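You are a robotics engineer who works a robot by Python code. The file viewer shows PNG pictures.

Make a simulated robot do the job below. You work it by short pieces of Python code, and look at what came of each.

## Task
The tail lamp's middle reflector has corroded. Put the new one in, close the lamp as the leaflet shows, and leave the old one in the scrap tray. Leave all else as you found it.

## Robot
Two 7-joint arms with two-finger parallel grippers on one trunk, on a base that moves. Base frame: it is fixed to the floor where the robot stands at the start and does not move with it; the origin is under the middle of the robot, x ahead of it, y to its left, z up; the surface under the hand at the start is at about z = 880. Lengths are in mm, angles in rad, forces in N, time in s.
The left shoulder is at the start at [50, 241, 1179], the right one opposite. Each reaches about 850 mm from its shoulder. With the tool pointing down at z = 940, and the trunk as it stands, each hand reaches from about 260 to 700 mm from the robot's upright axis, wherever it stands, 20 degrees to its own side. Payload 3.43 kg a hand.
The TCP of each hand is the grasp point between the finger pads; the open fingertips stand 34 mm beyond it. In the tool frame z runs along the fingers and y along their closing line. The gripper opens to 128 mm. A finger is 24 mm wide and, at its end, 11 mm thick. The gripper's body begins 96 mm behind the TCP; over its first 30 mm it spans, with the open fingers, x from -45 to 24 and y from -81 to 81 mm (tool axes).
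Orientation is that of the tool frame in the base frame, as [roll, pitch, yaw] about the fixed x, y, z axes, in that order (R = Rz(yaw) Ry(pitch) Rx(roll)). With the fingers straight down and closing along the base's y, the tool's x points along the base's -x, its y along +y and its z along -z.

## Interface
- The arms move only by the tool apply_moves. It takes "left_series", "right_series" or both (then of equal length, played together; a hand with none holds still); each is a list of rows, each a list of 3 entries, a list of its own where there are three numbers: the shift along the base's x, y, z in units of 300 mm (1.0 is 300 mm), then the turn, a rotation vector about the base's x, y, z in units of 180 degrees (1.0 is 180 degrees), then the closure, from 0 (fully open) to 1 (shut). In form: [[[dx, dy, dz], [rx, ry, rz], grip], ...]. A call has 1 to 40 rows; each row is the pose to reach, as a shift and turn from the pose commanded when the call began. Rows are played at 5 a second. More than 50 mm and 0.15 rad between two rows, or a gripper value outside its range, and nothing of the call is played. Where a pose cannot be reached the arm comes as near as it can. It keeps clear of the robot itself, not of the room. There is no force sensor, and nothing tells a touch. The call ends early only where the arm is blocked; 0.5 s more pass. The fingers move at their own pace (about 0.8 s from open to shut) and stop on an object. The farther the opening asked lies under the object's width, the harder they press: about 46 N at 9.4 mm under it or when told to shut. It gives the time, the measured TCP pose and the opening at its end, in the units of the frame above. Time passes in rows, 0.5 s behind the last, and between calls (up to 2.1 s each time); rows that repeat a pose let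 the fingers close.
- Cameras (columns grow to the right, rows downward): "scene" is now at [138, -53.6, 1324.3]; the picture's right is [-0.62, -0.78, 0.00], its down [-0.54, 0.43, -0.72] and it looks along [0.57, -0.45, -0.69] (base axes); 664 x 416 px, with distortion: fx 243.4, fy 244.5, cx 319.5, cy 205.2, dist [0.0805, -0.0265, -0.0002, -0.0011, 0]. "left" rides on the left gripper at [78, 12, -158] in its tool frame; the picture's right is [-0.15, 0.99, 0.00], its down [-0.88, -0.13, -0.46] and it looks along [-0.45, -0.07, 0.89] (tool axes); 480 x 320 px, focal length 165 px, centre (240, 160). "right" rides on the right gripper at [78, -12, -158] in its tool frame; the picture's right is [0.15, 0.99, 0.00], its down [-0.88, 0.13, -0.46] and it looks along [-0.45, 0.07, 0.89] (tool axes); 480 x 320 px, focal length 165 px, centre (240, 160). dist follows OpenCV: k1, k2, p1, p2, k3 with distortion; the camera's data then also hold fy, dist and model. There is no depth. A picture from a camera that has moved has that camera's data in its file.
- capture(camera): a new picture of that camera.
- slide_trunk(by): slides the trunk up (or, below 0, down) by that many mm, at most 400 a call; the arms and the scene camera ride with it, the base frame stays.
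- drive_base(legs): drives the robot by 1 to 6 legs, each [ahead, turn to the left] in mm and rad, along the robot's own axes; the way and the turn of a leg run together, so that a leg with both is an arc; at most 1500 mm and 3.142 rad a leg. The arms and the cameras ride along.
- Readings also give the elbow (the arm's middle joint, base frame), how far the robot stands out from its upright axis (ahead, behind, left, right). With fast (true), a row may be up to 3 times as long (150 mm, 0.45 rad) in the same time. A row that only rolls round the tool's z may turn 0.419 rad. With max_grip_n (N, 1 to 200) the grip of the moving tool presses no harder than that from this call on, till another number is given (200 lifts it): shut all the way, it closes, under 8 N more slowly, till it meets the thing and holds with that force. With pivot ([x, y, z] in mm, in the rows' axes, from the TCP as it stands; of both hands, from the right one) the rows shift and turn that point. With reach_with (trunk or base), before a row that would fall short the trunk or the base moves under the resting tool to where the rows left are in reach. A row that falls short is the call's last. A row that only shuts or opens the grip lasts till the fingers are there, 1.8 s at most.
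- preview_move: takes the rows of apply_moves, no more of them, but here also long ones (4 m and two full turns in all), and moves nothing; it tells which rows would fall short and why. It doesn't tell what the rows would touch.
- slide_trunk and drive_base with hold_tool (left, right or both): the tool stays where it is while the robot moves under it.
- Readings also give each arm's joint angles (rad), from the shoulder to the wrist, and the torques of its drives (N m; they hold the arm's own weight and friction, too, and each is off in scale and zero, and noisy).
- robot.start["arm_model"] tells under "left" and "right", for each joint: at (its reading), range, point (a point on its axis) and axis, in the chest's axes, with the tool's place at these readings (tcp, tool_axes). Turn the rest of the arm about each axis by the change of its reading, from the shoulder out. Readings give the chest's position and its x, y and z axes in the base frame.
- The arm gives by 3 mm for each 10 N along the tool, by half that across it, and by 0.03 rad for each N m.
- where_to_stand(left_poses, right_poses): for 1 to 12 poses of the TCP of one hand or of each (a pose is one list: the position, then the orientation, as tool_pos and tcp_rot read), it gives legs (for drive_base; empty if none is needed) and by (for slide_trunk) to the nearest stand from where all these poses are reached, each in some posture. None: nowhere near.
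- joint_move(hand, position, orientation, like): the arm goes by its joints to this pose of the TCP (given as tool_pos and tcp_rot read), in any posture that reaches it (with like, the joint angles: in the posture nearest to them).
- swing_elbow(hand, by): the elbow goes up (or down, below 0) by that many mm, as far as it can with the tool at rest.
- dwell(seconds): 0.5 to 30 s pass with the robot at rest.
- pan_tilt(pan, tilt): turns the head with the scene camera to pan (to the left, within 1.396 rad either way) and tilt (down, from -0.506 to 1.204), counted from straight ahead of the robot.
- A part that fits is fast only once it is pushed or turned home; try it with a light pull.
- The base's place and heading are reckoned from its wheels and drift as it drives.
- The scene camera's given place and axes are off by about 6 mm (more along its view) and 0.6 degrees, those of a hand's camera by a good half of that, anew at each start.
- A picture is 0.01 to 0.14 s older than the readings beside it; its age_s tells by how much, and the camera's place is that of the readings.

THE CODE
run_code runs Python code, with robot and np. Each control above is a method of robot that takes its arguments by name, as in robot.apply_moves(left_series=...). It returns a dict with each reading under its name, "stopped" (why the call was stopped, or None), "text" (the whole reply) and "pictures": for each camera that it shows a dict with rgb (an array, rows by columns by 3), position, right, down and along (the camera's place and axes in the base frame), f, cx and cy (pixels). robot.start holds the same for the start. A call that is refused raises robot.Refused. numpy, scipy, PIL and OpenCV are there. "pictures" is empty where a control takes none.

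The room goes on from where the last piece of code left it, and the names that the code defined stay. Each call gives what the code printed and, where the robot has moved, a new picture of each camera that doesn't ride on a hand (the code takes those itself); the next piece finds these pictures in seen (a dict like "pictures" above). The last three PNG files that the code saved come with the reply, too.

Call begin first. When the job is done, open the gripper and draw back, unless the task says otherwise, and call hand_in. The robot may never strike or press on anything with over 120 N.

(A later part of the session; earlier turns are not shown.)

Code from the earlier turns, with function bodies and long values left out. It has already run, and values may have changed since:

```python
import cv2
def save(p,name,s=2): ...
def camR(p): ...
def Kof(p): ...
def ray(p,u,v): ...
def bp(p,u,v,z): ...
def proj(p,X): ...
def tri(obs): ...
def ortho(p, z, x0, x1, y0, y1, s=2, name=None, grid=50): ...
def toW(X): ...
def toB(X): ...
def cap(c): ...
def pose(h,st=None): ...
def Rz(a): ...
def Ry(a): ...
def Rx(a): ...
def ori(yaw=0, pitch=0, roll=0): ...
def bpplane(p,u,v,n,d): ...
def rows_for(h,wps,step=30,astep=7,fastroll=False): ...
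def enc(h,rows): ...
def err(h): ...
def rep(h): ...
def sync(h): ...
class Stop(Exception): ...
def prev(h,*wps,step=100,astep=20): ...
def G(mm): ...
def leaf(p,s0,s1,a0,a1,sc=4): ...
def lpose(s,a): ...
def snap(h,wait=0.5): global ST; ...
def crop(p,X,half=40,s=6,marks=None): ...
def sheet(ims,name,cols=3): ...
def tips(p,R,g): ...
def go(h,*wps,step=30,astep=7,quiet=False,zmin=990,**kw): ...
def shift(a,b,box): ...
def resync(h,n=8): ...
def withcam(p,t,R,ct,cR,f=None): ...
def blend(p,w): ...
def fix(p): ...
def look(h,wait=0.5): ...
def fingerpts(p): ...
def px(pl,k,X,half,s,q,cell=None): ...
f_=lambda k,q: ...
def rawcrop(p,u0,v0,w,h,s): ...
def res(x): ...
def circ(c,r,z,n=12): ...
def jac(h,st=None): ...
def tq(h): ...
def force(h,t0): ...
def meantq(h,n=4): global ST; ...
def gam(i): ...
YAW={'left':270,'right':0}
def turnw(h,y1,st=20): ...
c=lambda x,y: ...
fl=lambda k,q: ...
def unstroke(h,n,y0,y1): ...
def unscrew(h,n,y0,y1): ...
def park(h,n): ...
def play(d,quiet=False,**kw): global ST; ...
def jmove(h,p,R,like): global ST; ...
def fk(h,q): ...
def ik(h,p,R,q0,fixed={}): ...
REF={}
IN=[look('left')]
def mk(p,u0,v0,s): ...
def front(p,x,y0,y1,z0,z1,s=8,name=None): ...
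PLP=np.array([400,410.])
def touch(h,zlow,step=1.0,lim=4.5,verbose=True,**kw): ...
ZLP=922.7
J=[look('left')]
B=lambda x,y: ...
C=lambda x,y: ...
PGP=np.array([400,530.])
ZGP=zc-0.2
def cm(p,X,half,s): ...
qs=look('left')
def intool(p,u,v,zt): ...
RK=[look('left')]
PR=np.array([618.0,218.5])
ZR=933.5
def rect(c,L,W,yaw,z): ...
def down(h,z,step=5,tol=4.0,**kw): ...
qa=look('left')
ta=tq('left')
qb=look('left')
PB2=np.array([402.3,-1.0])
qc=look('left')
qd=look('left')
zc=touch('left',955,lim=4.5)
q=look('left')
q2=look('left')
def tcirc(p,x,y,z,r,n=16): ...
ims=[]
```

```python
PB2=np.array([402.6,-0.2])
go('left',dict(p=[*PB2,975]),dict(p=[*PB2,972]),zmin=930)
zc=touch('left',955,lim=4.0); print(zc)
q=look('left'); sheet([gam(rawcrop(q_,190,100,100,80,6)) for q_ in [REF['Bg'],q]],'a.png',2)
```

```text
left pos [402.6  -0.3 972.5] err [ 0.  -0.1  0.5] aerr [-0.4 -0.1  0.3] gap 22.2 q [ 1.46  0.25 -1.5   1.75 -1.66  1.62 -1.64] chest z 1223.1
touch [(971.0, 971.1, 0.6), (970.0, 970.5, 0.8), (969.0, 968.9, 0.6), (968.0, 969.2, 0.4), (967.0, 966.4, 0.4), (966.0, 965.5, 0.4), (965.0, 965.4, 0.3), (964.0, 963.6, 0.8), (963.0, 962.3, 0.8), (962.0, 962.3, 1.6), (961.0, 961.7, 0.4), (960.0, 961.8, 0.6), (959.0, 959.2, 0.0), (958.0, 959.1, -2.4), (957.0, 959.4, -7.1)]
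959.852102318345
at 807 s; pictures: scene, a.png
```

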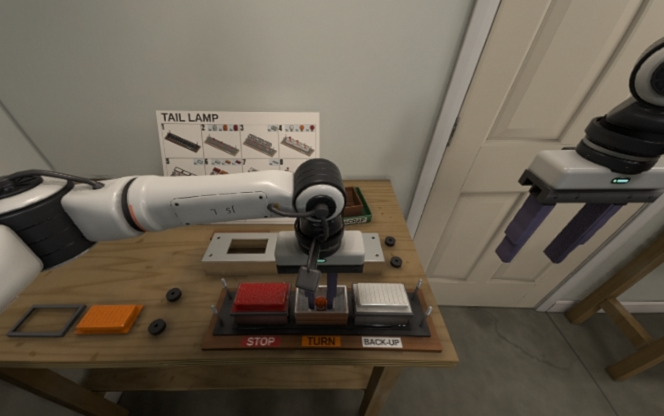

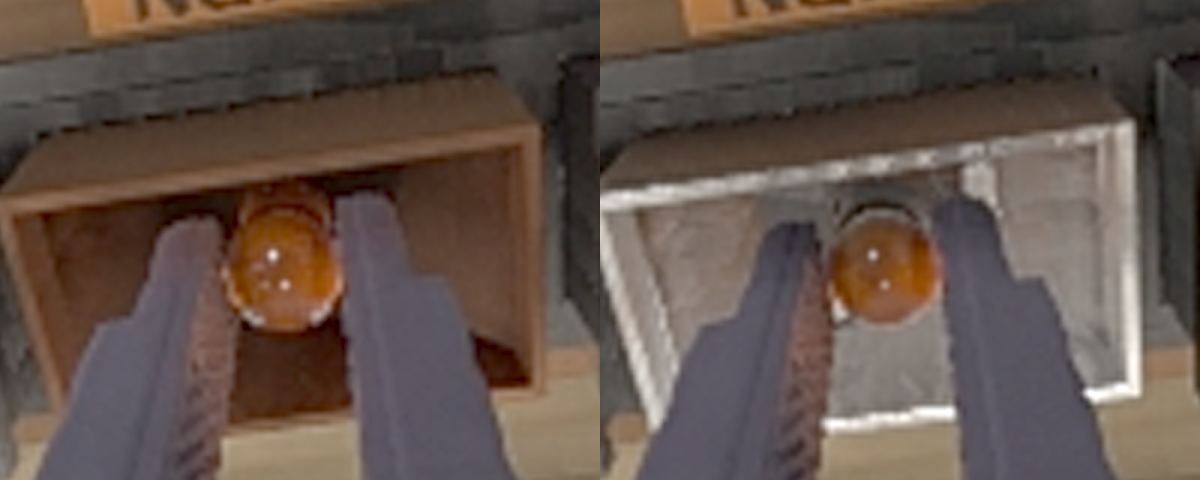

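```python
go('left',dict(p=[*PB2,955.5]),dict(n=2),zmin=915); t_push=tq('left')
go('left',dict(p=[*PB2,959.3]),zmin=915); t0=meantq('left',2); print('push force',force('left',t_push))
for z in [960.3,961.2]:
    go('left',dict(p=[*PB2,z])); meantq('left',1); print(z,force('left',t0))
```

```text
left pos [401.5  -1.5 959.4] err [-1.1 -1.3  3.9] aerr [-0.3 -0.2  0.2] gap 22.2 q [ 1.44  0.25 -1.52  1.74 -1.69  1.61 -1.65] chest z 1223.5
left pos [401.5  -1.6 959.3] err [-1.1 -1.4  0. ] aerr [-0.3 -0.2  0.2] gap 22.2 q [ 1.44  0.25 -1.52  1.74 -1.69  1.61 -1.64] chest z 1222.6
push force [-2.93  1.5   6.16]
left pos [401.4  -1.5 959.3] err [-1.2 -1.3 -1. ] aerr [-0.3 -0.1  0.3] gap 22.2 q [ 1.44  0.25 -1.52  1.74 -1.69  1.61 -1.65] chest z 1222.7
960.3 [ 1.75 -0.85  1.97]
left pos [401.6  -1.6 959.3] err [-1.  -1.4 -1.9] aerr [-0.2 -0.1  0.2] gap 22.2 q [ 1.44  0.25 -1.52  1.74 -1.69  1.61 -1.65] chest z 1222.7
961.2 [2.37 0.27 5.39]
at 811 s; pictures: scene
```

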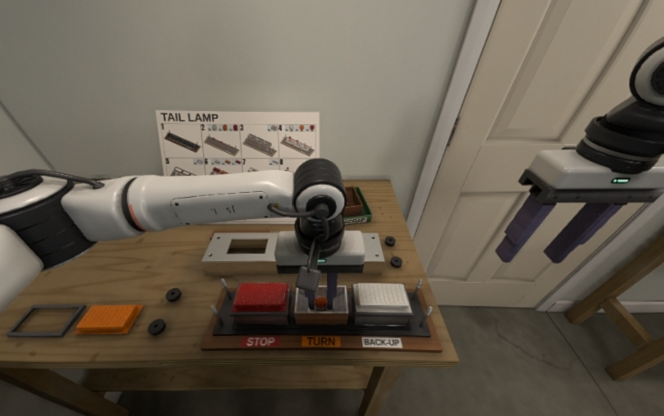

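```python
go('left',dict(p=[*PB2,955.5],step=2),dict(n=2),zmin=915); print(force('left',t0))
go('left',dict(p=[*PB2,959.0]),dict(g=G(32)),dict(n=3),zmin=915)
go('left',dict(d=[0,0,25],step=6),dict(p=[*PB2,1010]),zmin=915)
qa=look('left')
go('left',dict(p=[400,200,1040],R=ori(45),g=G(72)),dict(p=[*PGP,1000],R=ori(89.8)),zmin=960); YAW['left']=89.8
go('left',dict(p=[*PGP,ZGP+20],step=15),zmin=895)
qb=look('left')
mg=rect(PGP,101,59.6,89.8,890.5)
sheet([gam(crop(qa,[402,-1,930],58,6,circ(np.array([402.4,-1]),11.6,933))),gam(crop(qb,[*PGP,890],58,6,mg))],'a.png',2)
```

```text
left pos [401.6  -1.6 959.3] err [-1.  -1.4  3.8] aerr [-0.3 -0.2  0.2] gap 22.2 q [ 1.44  0.25 -1.52  1.74 -1.69  1.61 -1.65] chest z 1222.9
[ 3.2  -1.   -4.79]
left pos [402.8  -1.1 958. ] err [ 0.2 -0.9 -1. ] aerr [-0.3 -0.2  0.2] gap 32.5 q [ 1.44  0.25 -1.52  1.74 -1.69  1.6  -1.65] chest z 1222.8
left pos [ 404.1    1.1 1009.8] err [ 1.5  1.3 -0.2] aerr [-0.3 -0.2  0.2] gap 32.5 q [ 1.52  0.24 -1.45  1.75 -1.6   1.68 -1.64] chest z 1224.1
left pos [400.2 529.9 999.6] err [ 0.2 -0.1 -0.4] aerr [-0.1  0.  -0.1] gap 72.4 q [ 1.36  1.49 -1.31  1.62 -1.58  1.62 -1.45] chest z 1228.5
left pos [399.5 530.3 933.4] err [-0.5  0.3 -0.2] aerr [0.1 0.  0.2] gap 72.4 q [ 1.23  1.47 -1.38  1.6  -1.61  1.42 -1.44] chest z 1228.5
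at 822 s; pictures: scene, a.png
```

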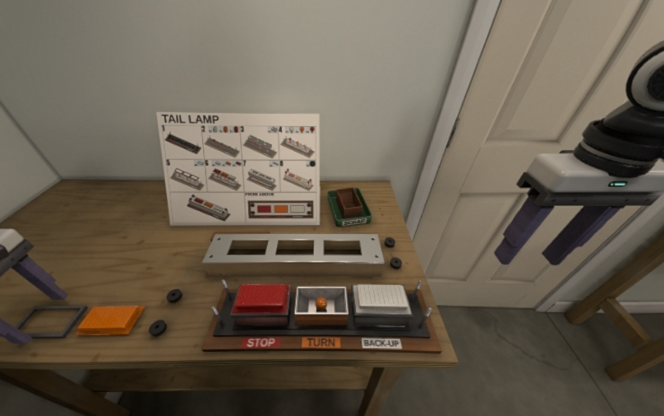

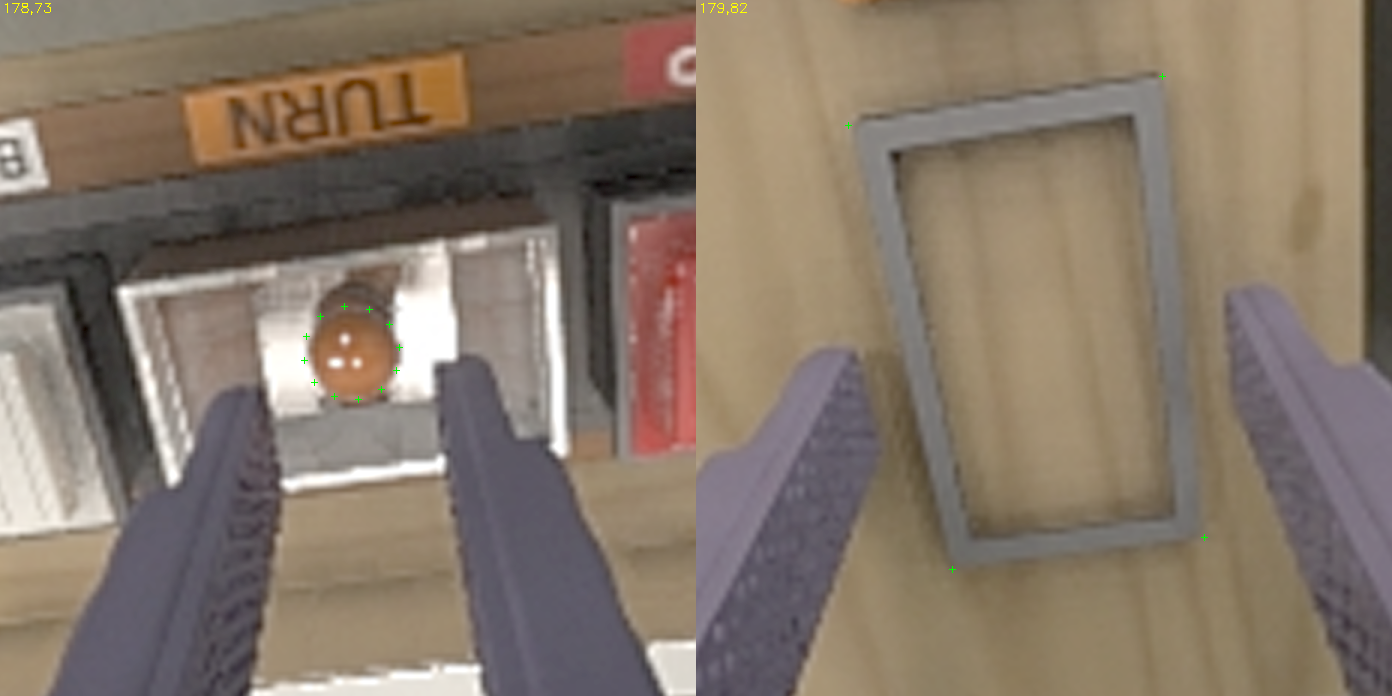

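```python
down('left',914.7)
go('left',dict(g=1),dict(n=4),max_grip_n=10,zmin=875)
go('left',dict(d=[0,0,15],step=5),dict(p=[*PGP,1030],step=20),zmin=875)
PG2=np.array([402.3,-0.6])
go('left',dict(p=[*PG2,1030]),dict(p=[*PG2,1000],step=10),zmin=960)
down('left',983)
q=look('left')
mr=rect(np.array([402.5,-1.0]),96,53.4,89.8,946.9)
sheet([gam(rawcrop(q_,190,85,95,110,7)) for q_ in [REF['Gg'],q]],'a.png',2)
```

```text
left pos [398.8 529.6 915.6] err [-1.2 -0.4  0.9] aerr [0.1 0.  0.2] gap 72.4 q [ 1.2   1.46 -1.4   1.59 -1.61  1.37 -1.44] chest z 1228.4
left pos [398.7 529.5 915.7] err [-1.3 -0.5  1. ] aerr [0.1 0.  0.2] gap 59.4 q [ 1.2   1.46 -1.4   1.59 -1.61  1.37 -1.44] chest z 1228.4
left pos [ 400.6  529.9 1029.9] err [ 0.6 -0.1 -0.1] aerr [ 0.1 -0.1  0.2] gap 59.4 q [ 1.36  1.48 -1.22  1.61 -1.58  1.71 -1.44] chest z 1228.4
left pos [ 402.9   -0.1 1000.6] err [0.6 0.5 0.6] aerr [0.1 0.  0.2] gap 59.4 q [ 1.48  0.24 -1.44  1.74 -1.63  1.7  -0.07] chest z 1221.7
left pos [402.3  -0.6 982.8] err [-0.   0.  -0.2] aerr [0.1 0.  0.2] gap 59.4 q [ 1.46  0.24 -1.46  1.74 -1.66  1.67 -0.07] chest z 1221.7
at 836 s; pictures: scene, a.png
```

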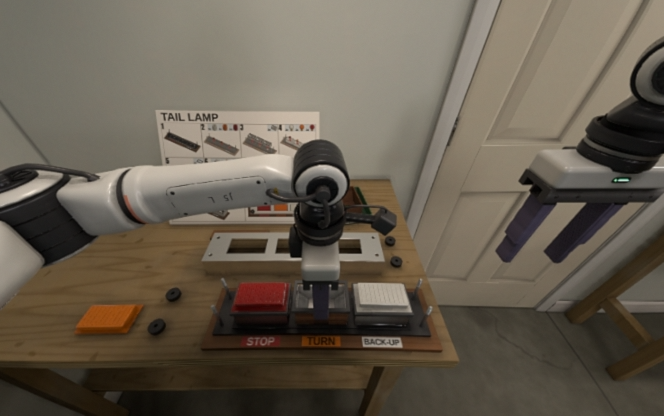

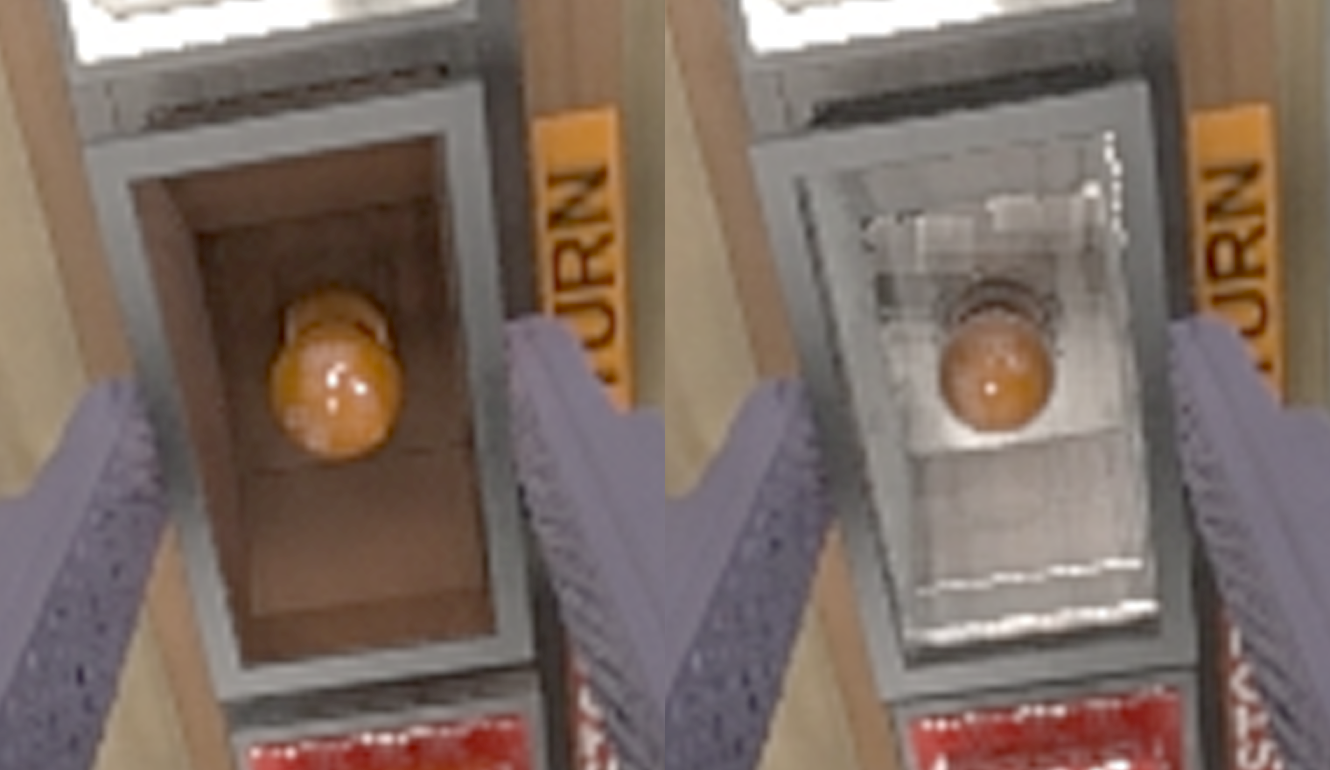

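```python
PG2=np.array([402.7,-0.7])
go('left',dict(p=[*PG2,986]),dict(p=[*PG2,983]),zmin=945)
zc=touch('left',970,lim=3.5); print(zc)
q=look('left')
sheet([gam(rawcrop(q_,190,85,95,110,7)) for q_ in [REF['Gg'],q]],'a.png',2)
```

```text
left pos [401.9  -1.  982.3] err [-0.8 -0.3 -0.7] aerr [0.1 0.  0.2] gap 59.4 q [ 1.46  0.24 -1.46  1.74 -1.66  1.67 -0.08] chest z 1221.7
touch [(982.0, 981.8, 0.5), (981.0, 981.1, 0.6), (980.0, 981.0, -2.2), (979.0, 981.0, -5.0)]
980.8532917325207
at 840 s; pictures: scene, a.png
```

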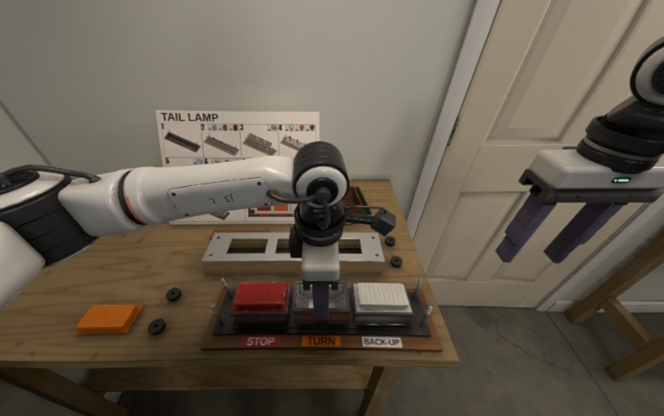

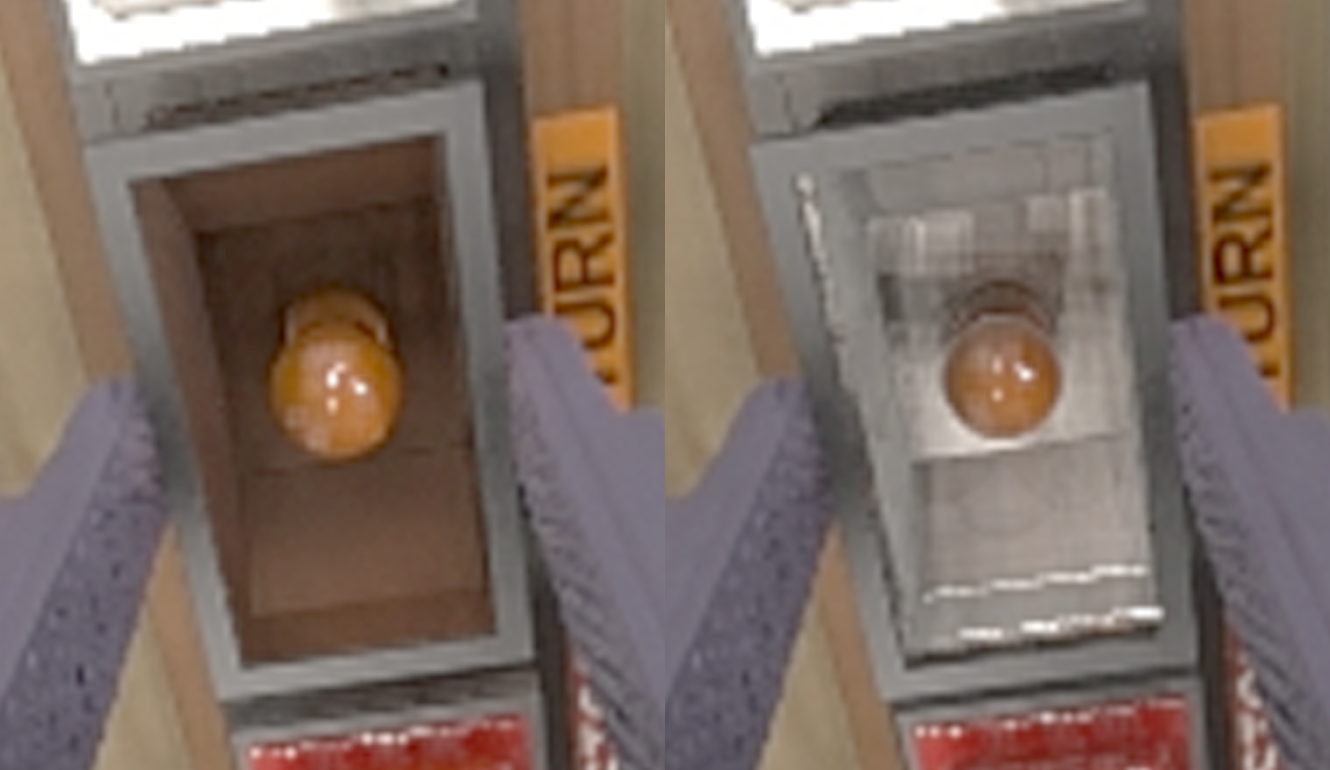

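```python
qc=q
go('left',dict(p=[*PG2,1012],step=8)); qh=look('left')
def toolortho(p,zt,s=7,L=62,W=40):
    t,R=p['T']; xs=np.arange(L,-L,-1/s); ys=np.arange(-W,W,1/s); Y,X=np.meshgrid(ys,xs)
    uv=proj(p,t+np.stack([X.ravel(),Y.ravel(),np.full(X.size,zt)],1)@R.T).astype(np.float32)
    return np.ascontiguousarray(cv2.remap(p['rgb'],uv[:,0].reshape(X.shape),uv[:,1].reshape(X.shape),cv2.INTER_CUBIC))
def drawrect(im,a,b,s=7,L=62,W=40,col=(0,255,0)):
    for sx in (-1,1):
        for sy in (-1,1):
            c=(int(round((sy*b+W)*s)),int(round((L-sx*a)*s))); cv2.line(im,c,(c[0]-sy*25,c[1]),col,1); cv2.line(im,c,(c[0],c[1]+sx*25),col,1)
    return im
sheet([drawrect(drawrect(gam(toolortho(qh,25)),50.5,29.8),44,23.5),drawrect(toolortho(qh,1012-947),48,26.7),drawrect(toolortho(qc,980.9-947),48,26.7)],'a.png',3)
```

```text
left pos [ 403.4   -1.2 1011.2] err [ 0.7 -0.5 -0.8] aerr [0.1 0.  0.2] gap 59.4 q [ 1.5   0.23 -1.42  1.74 -1.61  1.72 -0.07] chest z 1221.7
at 841 s; pictures: scene, a.png
```

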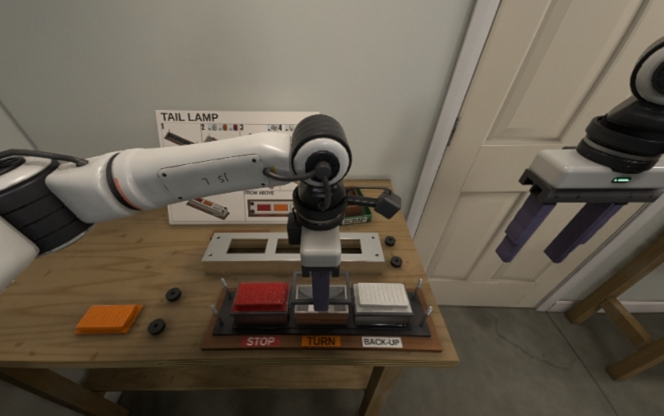

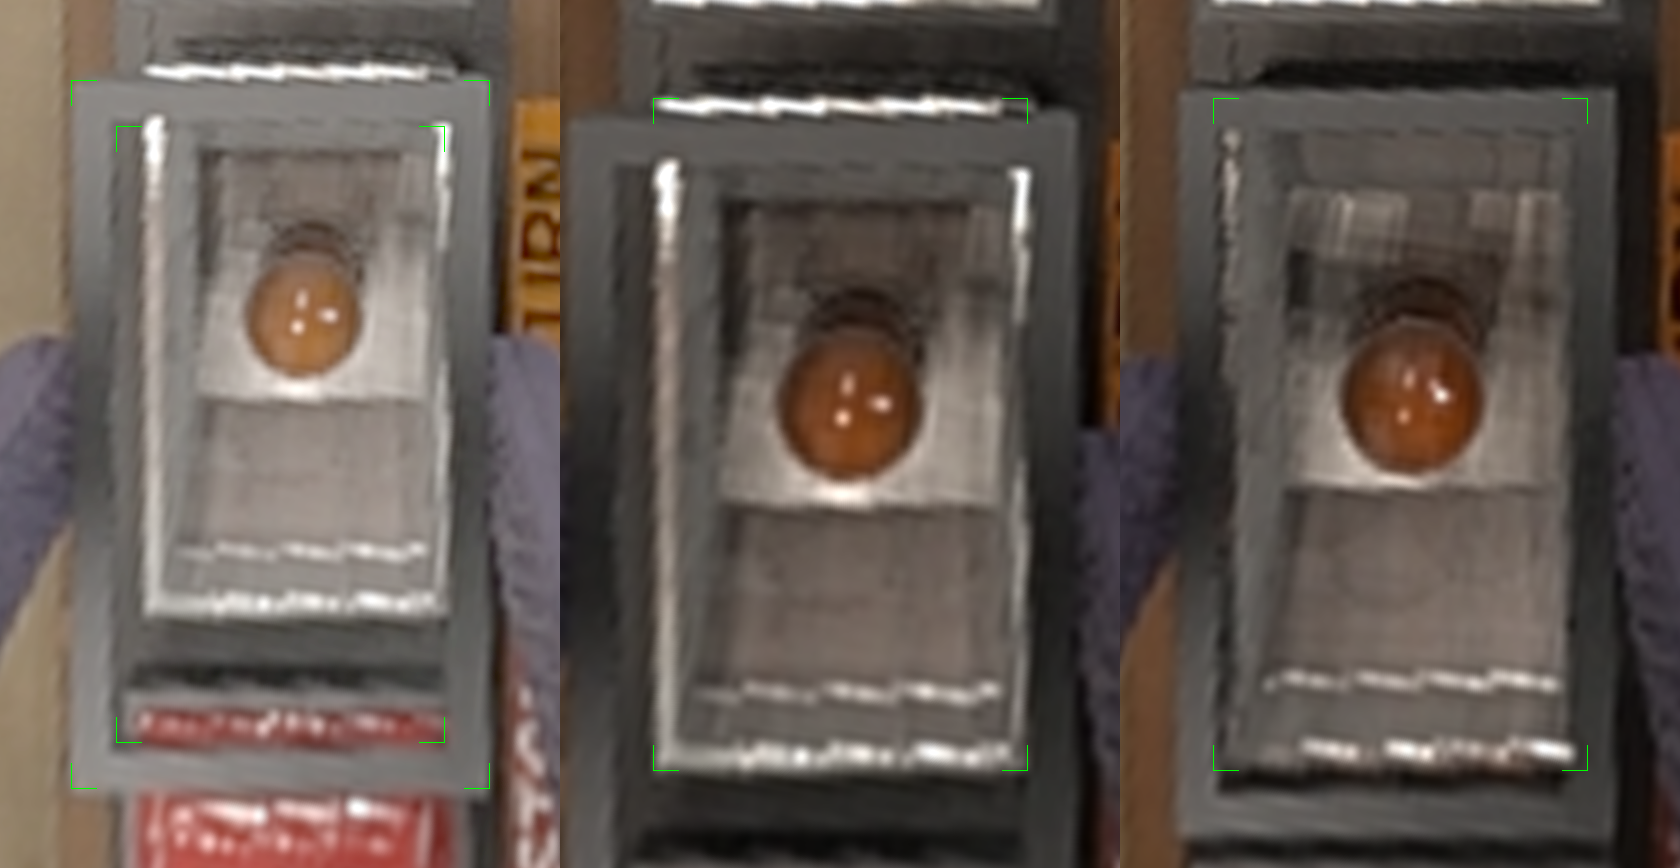

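```python
PG2=np.array([402.0,-1.0])
go('left',dict(p=[*PG2,990],step=8),dict(p=[*PG2,983],step=3),zmin=945)
qa=look('left')
zc=touch('left',970,lim=3.0); print(zc)
q=look('left')
sheet([drawrect(toolortho(qa,983-947),48,26.7),drawrect(toolortho(q,(zc or 970)-947),48,26.7),gam(rawcrop(q,190,85,95,110,6))],'a.png',3)
```

```text
left pos [401.9  -0.3 981.9] err [-0.1  0.7 -1.1] aerr [0.1 0.  0.2] gap 59.4 q [ 1.46  0.24 -1.46  1.74 -1.66  1.67 -0.08] chest z 1221.7
touch [(982.0, 980.2, -0.5), (981.0, 979.1, -0.6), (980.0, 978.7, -0.6), (979.0, 977.0, 1.1), (978.0, 977.7, -0.7), (977.0, 975.0, -0.6), (976.0, 974.6, -0.7), (975.0, 974.5, -0.8), (974.0, 974.5, -4.0)]
975.266346476565
at 849 s; pictures: scene, a.png
```

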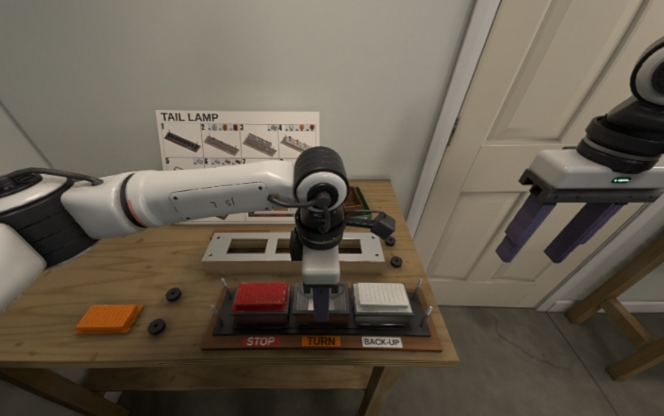

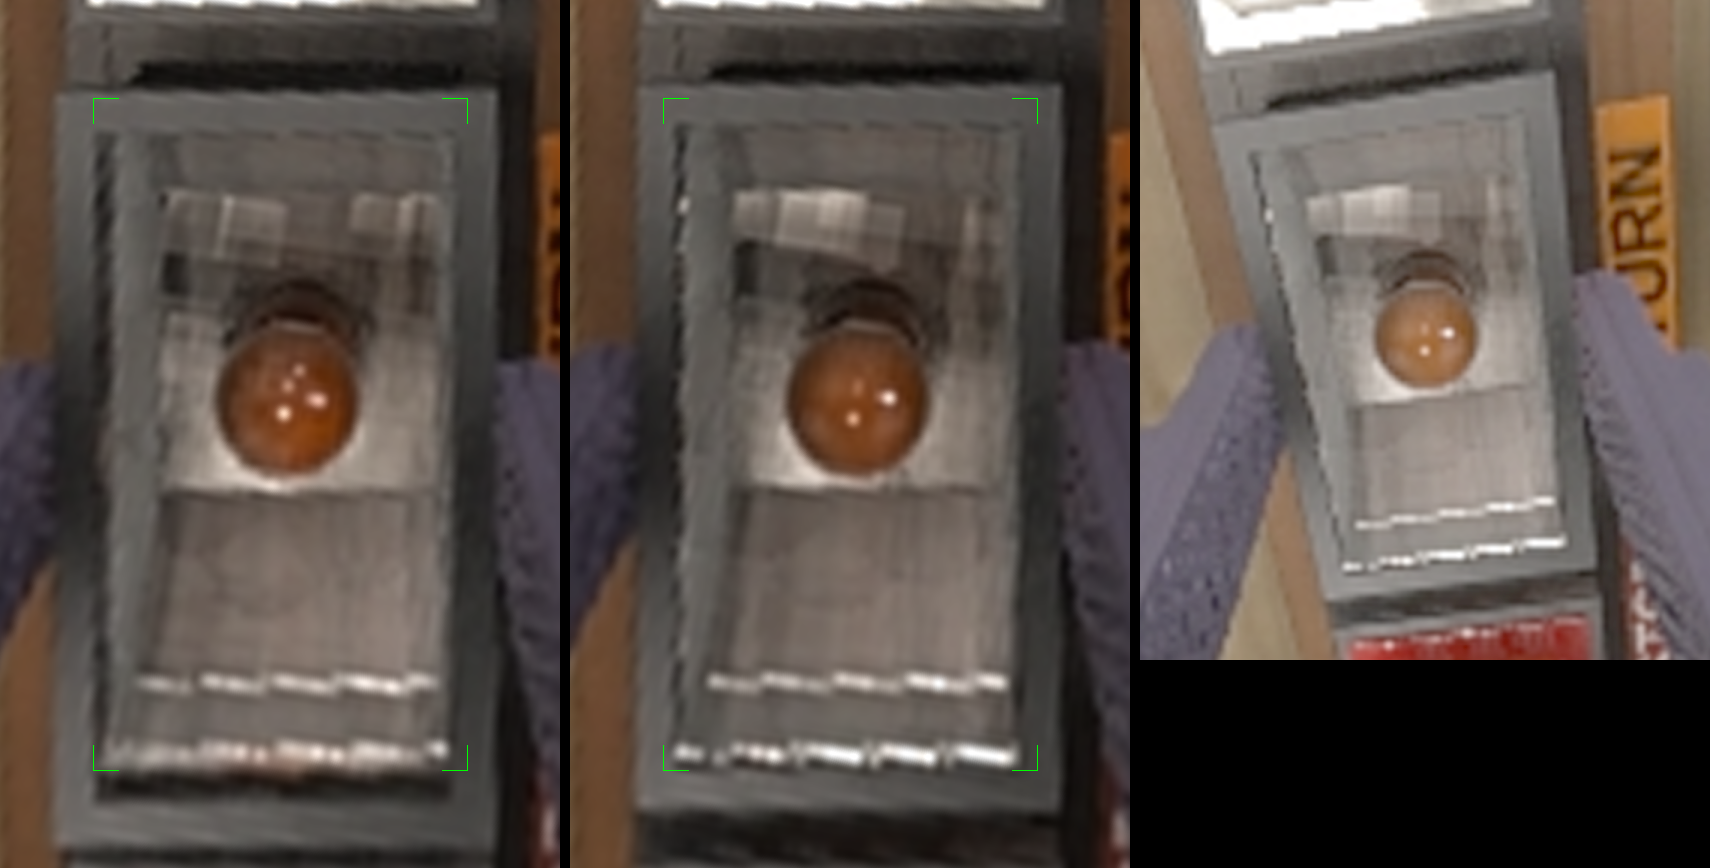

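```python
go('left',dict(d=[0,0,-1]),dict(d=[0,0,1.8]),dict(g=G(72)),dict(n=3),zmin=935)
go('left',dict(d=[0,0,15],step=5),dict(p=[402,0,1010]),zmin=935); qa=look('left')
go('left',dict(p=[402,0,1030],g=G(56)),dict(p=[*PLP,1030]),dict(p=[*PLP,ZLP+22],step=15),zmin=905); qb=look('left')
mg=rect(np.array([402.3,-1.1]),101,59.6,89.8,950.5)
sheet([gam(crop(qa,[402,-1,940],55,6,mg)),gam(crop(J[1],[402,-1,940],55,6,mg)),gam(crop(qb,[*PLP,890],55,6,rect(PLP,95,53.6,89.8,888.5)))],'a.png',2)
```

```text
left pos [402.2  -1.6 974.2] err [ 0.2 -0.6 -0.6] aerr [0.1 0.  0.2] gap 71.6 q [ 1.44  0.24 -1.47  1.74 -1.68  1.66 -0.08] chest z 1221.7
left pos [ 400.3   -0.3 1009. ] err [-1.7 -0.3 -1. ] aerr [0.1 0.  0.2] gap 71.6 q [ 1.5   0.23 -1.42  1.74 -1.62  1.71 -0.07] chest z 1221.7
left pos [399.1 409.6 943.3] err [-0.9 -0.4 -1.4] aerr [ 0.2 -0.2  0. ] gap 55.7 q [ 1.23  1.38 -1.32  1.91 -1.66  1.51 -1.05] chest z 1221.7
at 857 s; pictures: scene, a.png
```

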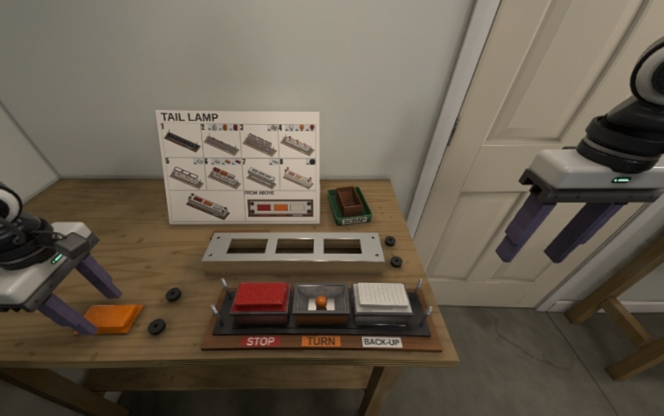

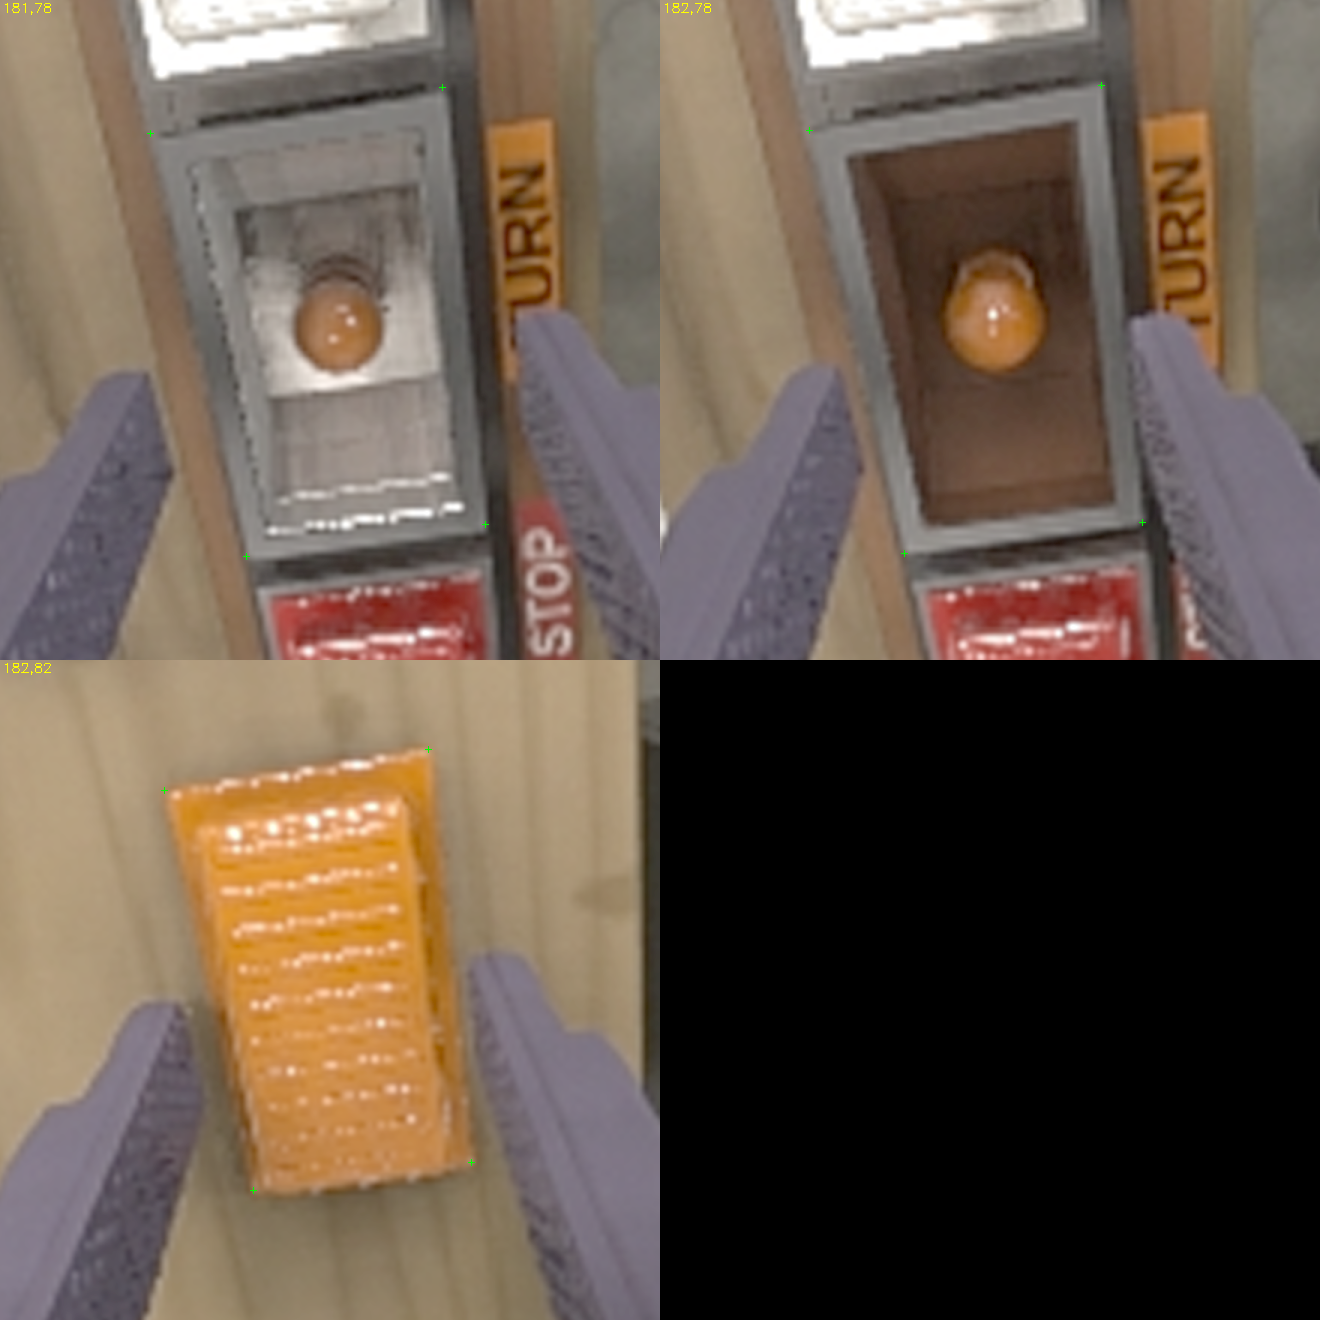

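```python
down('left',922.9)
go('left',dict(g=1),dict(n=4),max_grip_n=15,zmin=880)
go('left',dict(d=[0,0,15],step=5),dict(p=[*PLP,1040],step=20),zmin=880)
PL2=np.array([402.0,-0.7])
go('left',dict(p=[*PL2,1040]),dict(p=[*PL2,1012],step=10),zmin=970); qh=look('left')
down('left',993.5)
q=look('left')
sheet([drawrect(gam(toolortho(REF['Lg'],987-952)),47.5,26.8),drawrect(gam(toolortho(q,987-952)),47.5,26.8),drawrect(gam(toolortho(REF['Lg'],987-950.5)),50.6,29.8),drawrect(gam(toolortho(q,993.5-950.5)),50.6,29.8),drawrect(gam(toolortho(qh,1012-950.5)),50.6,29.8)][:2],'a.png',2)
sheet([drawrect(gam(toolortho(REF['Lg'],987-950.5)),50.6,29.8),drawrect(gam(toolortho(q,993.5-950.5)),50.6,29.8),drawrect(gam(toolortho(qh,1012-950.5)),50.6,29.8)],'b.png',3)
```

```text
left pos [398.6 409.4 922.5] err [-1.4 -0.6 -0.4] aerr [ 0.2 -0.2  0. ] gap 55.7 q [ 1.18  1.37 -1.34  1.9  -1.7   1.45 -1.04] chest z 1221.7
left pos [398.6 409.3 922.4] err [-1.4 -0.7 -0.5] aerr [ 0.2 -0.2  0. ] gap 42.9 q [ 1.18  1.37 -1.34  1.9  -1.7   1.45 -1.04] chest z 1221.7
left pos [ 399.3  409.5 1039.3] err [-0.7 -0.5 -0.7] aerr [ 0.2 -0.2  0. ] gap 42.9 q [ 1.37  1.37 -1.17  1.91 -1.55  1.78 -1.04] chest z 1221.7
left pos [ 401.7   -0.1 1010.8] err [-0.3  0.6 -1.2] aerr [-0.1 -0.1  0.1] gap 42.9 q [ 1.43  0.22 -1.34  1.74 -1.68  1.79 -0.08] chest z 1221.7
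left pos [402.   -2.7 993.2] err [ 0.  -2.  -0.3] aerr [-0.1 -0.2  0.1] gap 42.9 q [ 1.42  0.23 -1.39  1.74 -1.7   1.74 -0.08] chest z 1223.1
at 872 s; pictures: scene, a.png, b.png
```

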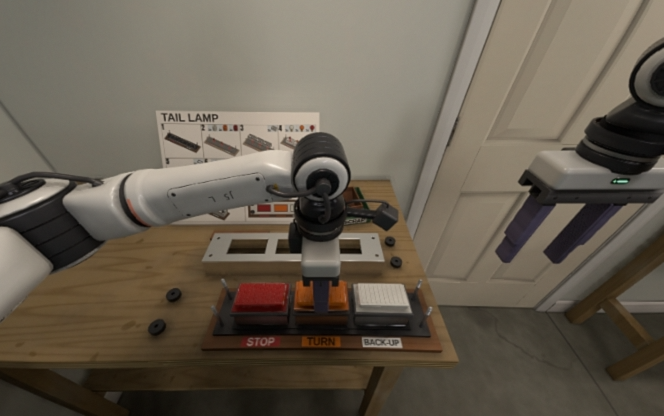

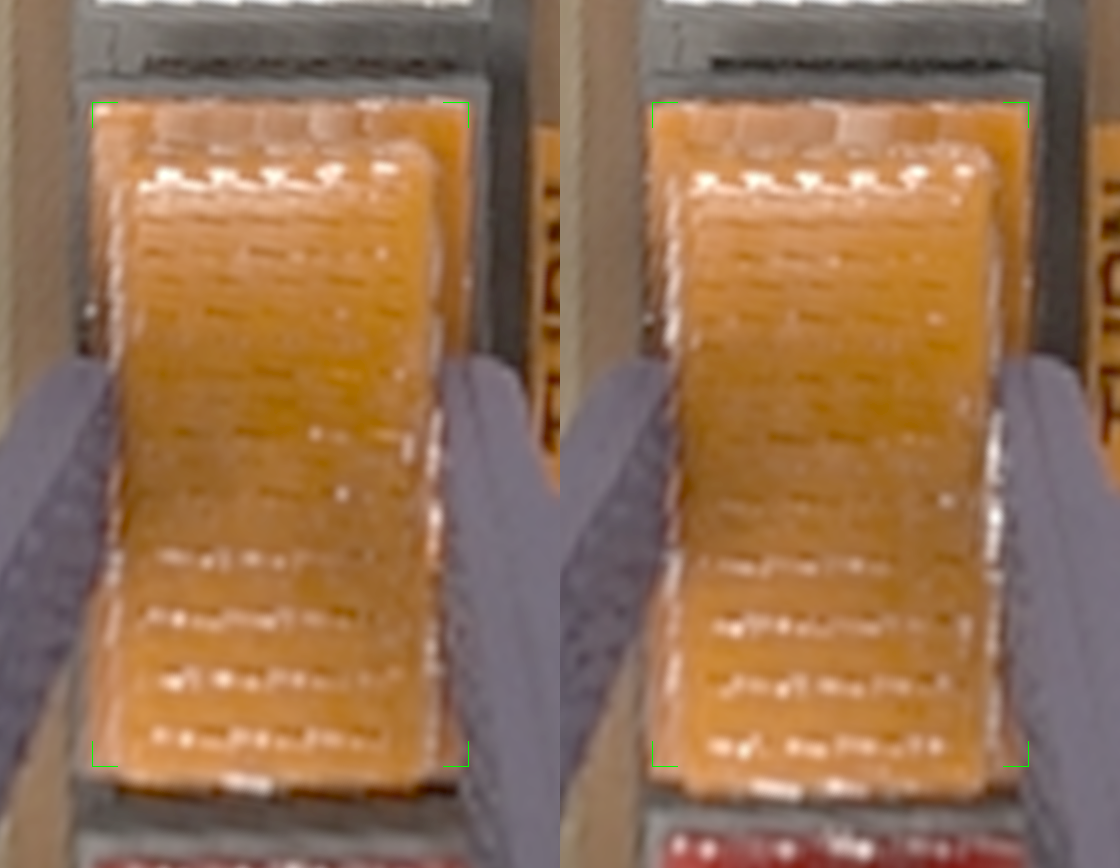

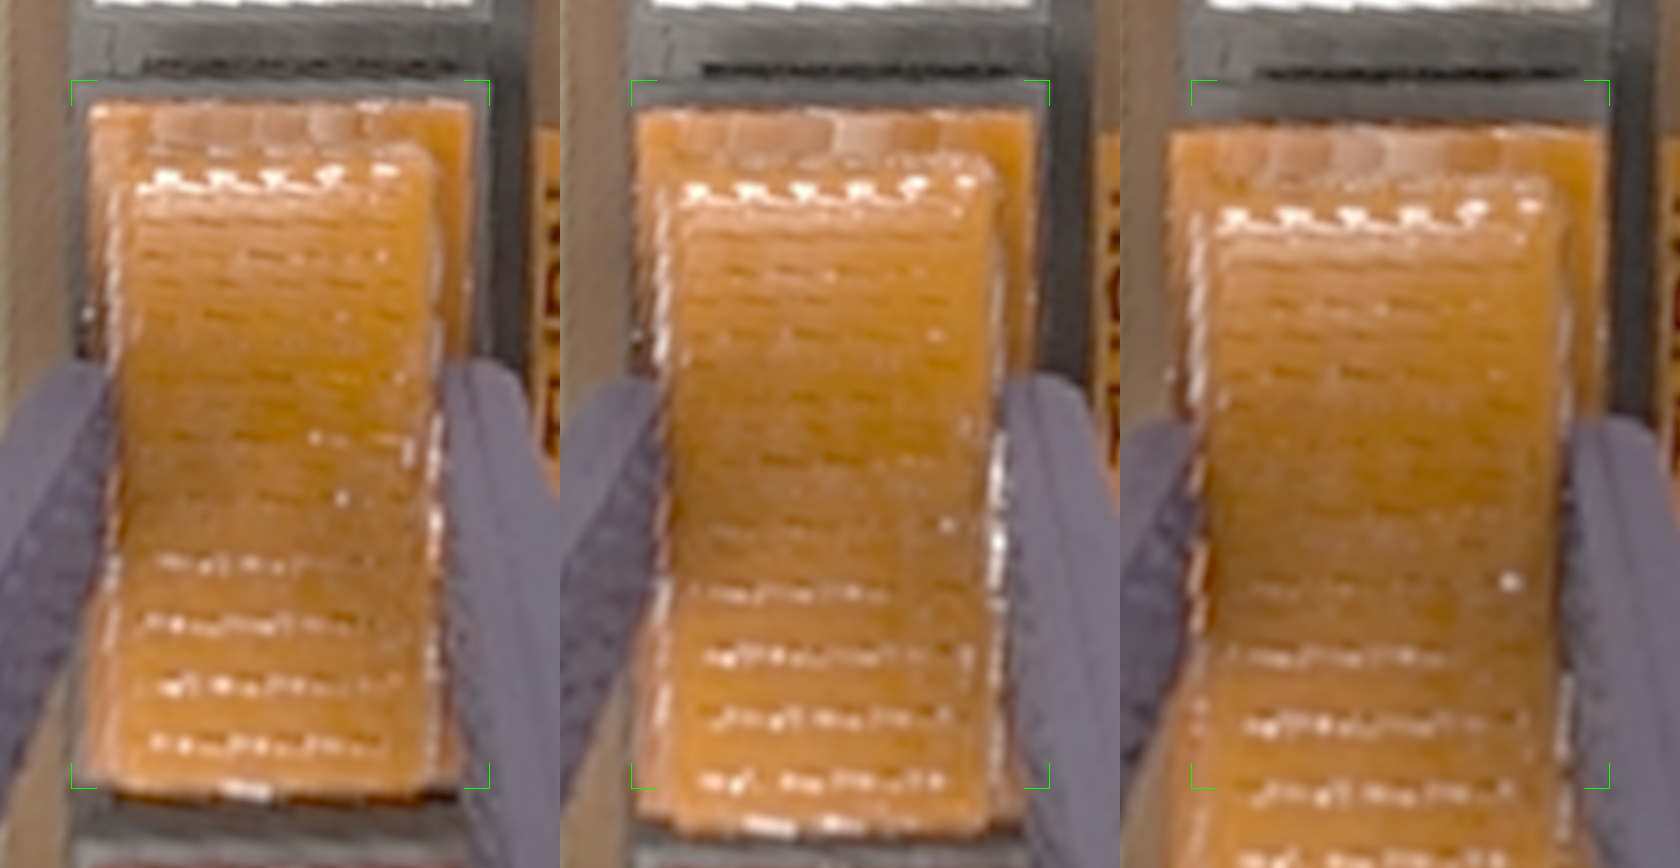

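```python
zc=touch('left',982,lim=3.0); print(zc)
q=look('left')
sheet([drawrect(gam(toolortho(REF['Lg'],987-950.5)),50.6,29.8),drawrect(gam(toolortho(q,987-950.5)),50.6,29.8)],'b.png',2)
```

```text
touch [(992.5, 992.5, -1.4), (991.5, 989.4, -0.9), (990.5, 989.4, -1.0), (989.5, 988.8, -0.3), (988.5, 988.5, -0.7), (987.5, 987.1, -1.3), (986.5, 986.4, -1.2), (985.5, 986.4, -4.5)]
986.8458300638387
at 876 s; pictures: scene, b.png
```

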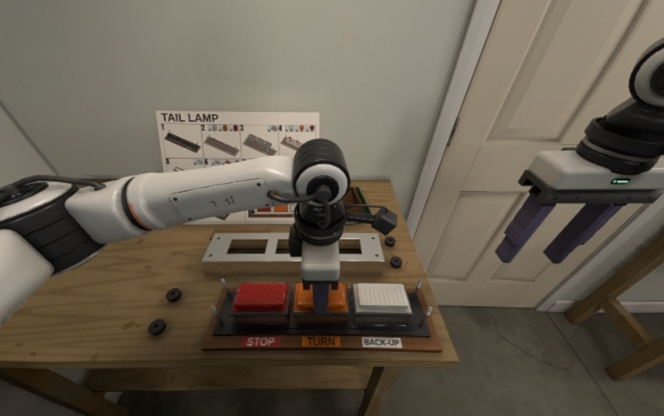

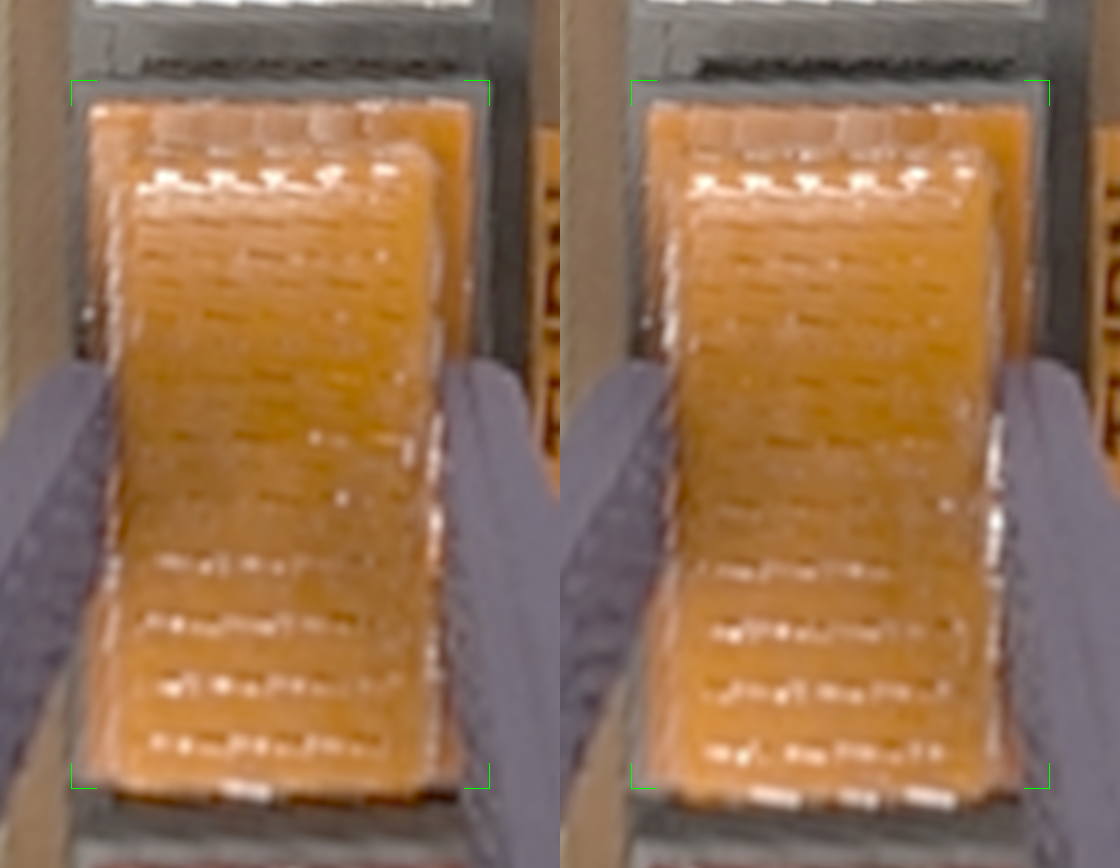

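```python
go('left',dict(d=[0,0,-0.8]),dict(d=[0,0,1.8]),dict(g=G(58)),dict(n=3),zmin=945)
go('left',dict(d=[0,0,15],step=5),dict(p=[402,0,1040]),*turnw('left',0),dict(p=[470,0,1030],R=ori(0,35)),dict(p=[440,0,1012],R=ori(0,50)),zmin=945)
q=look('left')
sheet([front(IN[2],372,-85,85,900,985,7),front(q,372,-85,85,900,985,7)],'a.png',1)
go('left',dict(p=[450,0,1040],R=ori(0,25)),dict(p=[430,200,1060],R=ori(0)),dict(p=[420,440,1070]),zmin=975)
```

```text
left pos [401.1  -0.2 986.2] err [-0.9  0.5 -0.3] aerr [-0.  -0.3  0.1] gap 58.4 q [ 1.41  0.23 -1.4   1.75 -1.71  1.73 -0.08] chest z 1223.1
left pos [ 439.5    0.3 1010.1] err [-0.5  0.3 -1.9] aerr [-0.3 -0.4  0. ] gap 58.4 q [ 1.65  0.16 -1.83  2.17 -2.44  1.73 -1.09] chest z 1217.8
left pos [ 420.4  440.6 1069.4] err [ 0.4  0.6 -0.6] aerr [-0.1  0.1  0.2] gap 58.4 q [ 1.62  1.33 -1.35  1.74 -1.51  1.83 -2.73] chest z 1215.9
at 886 s; pictures: scene, a.png
```

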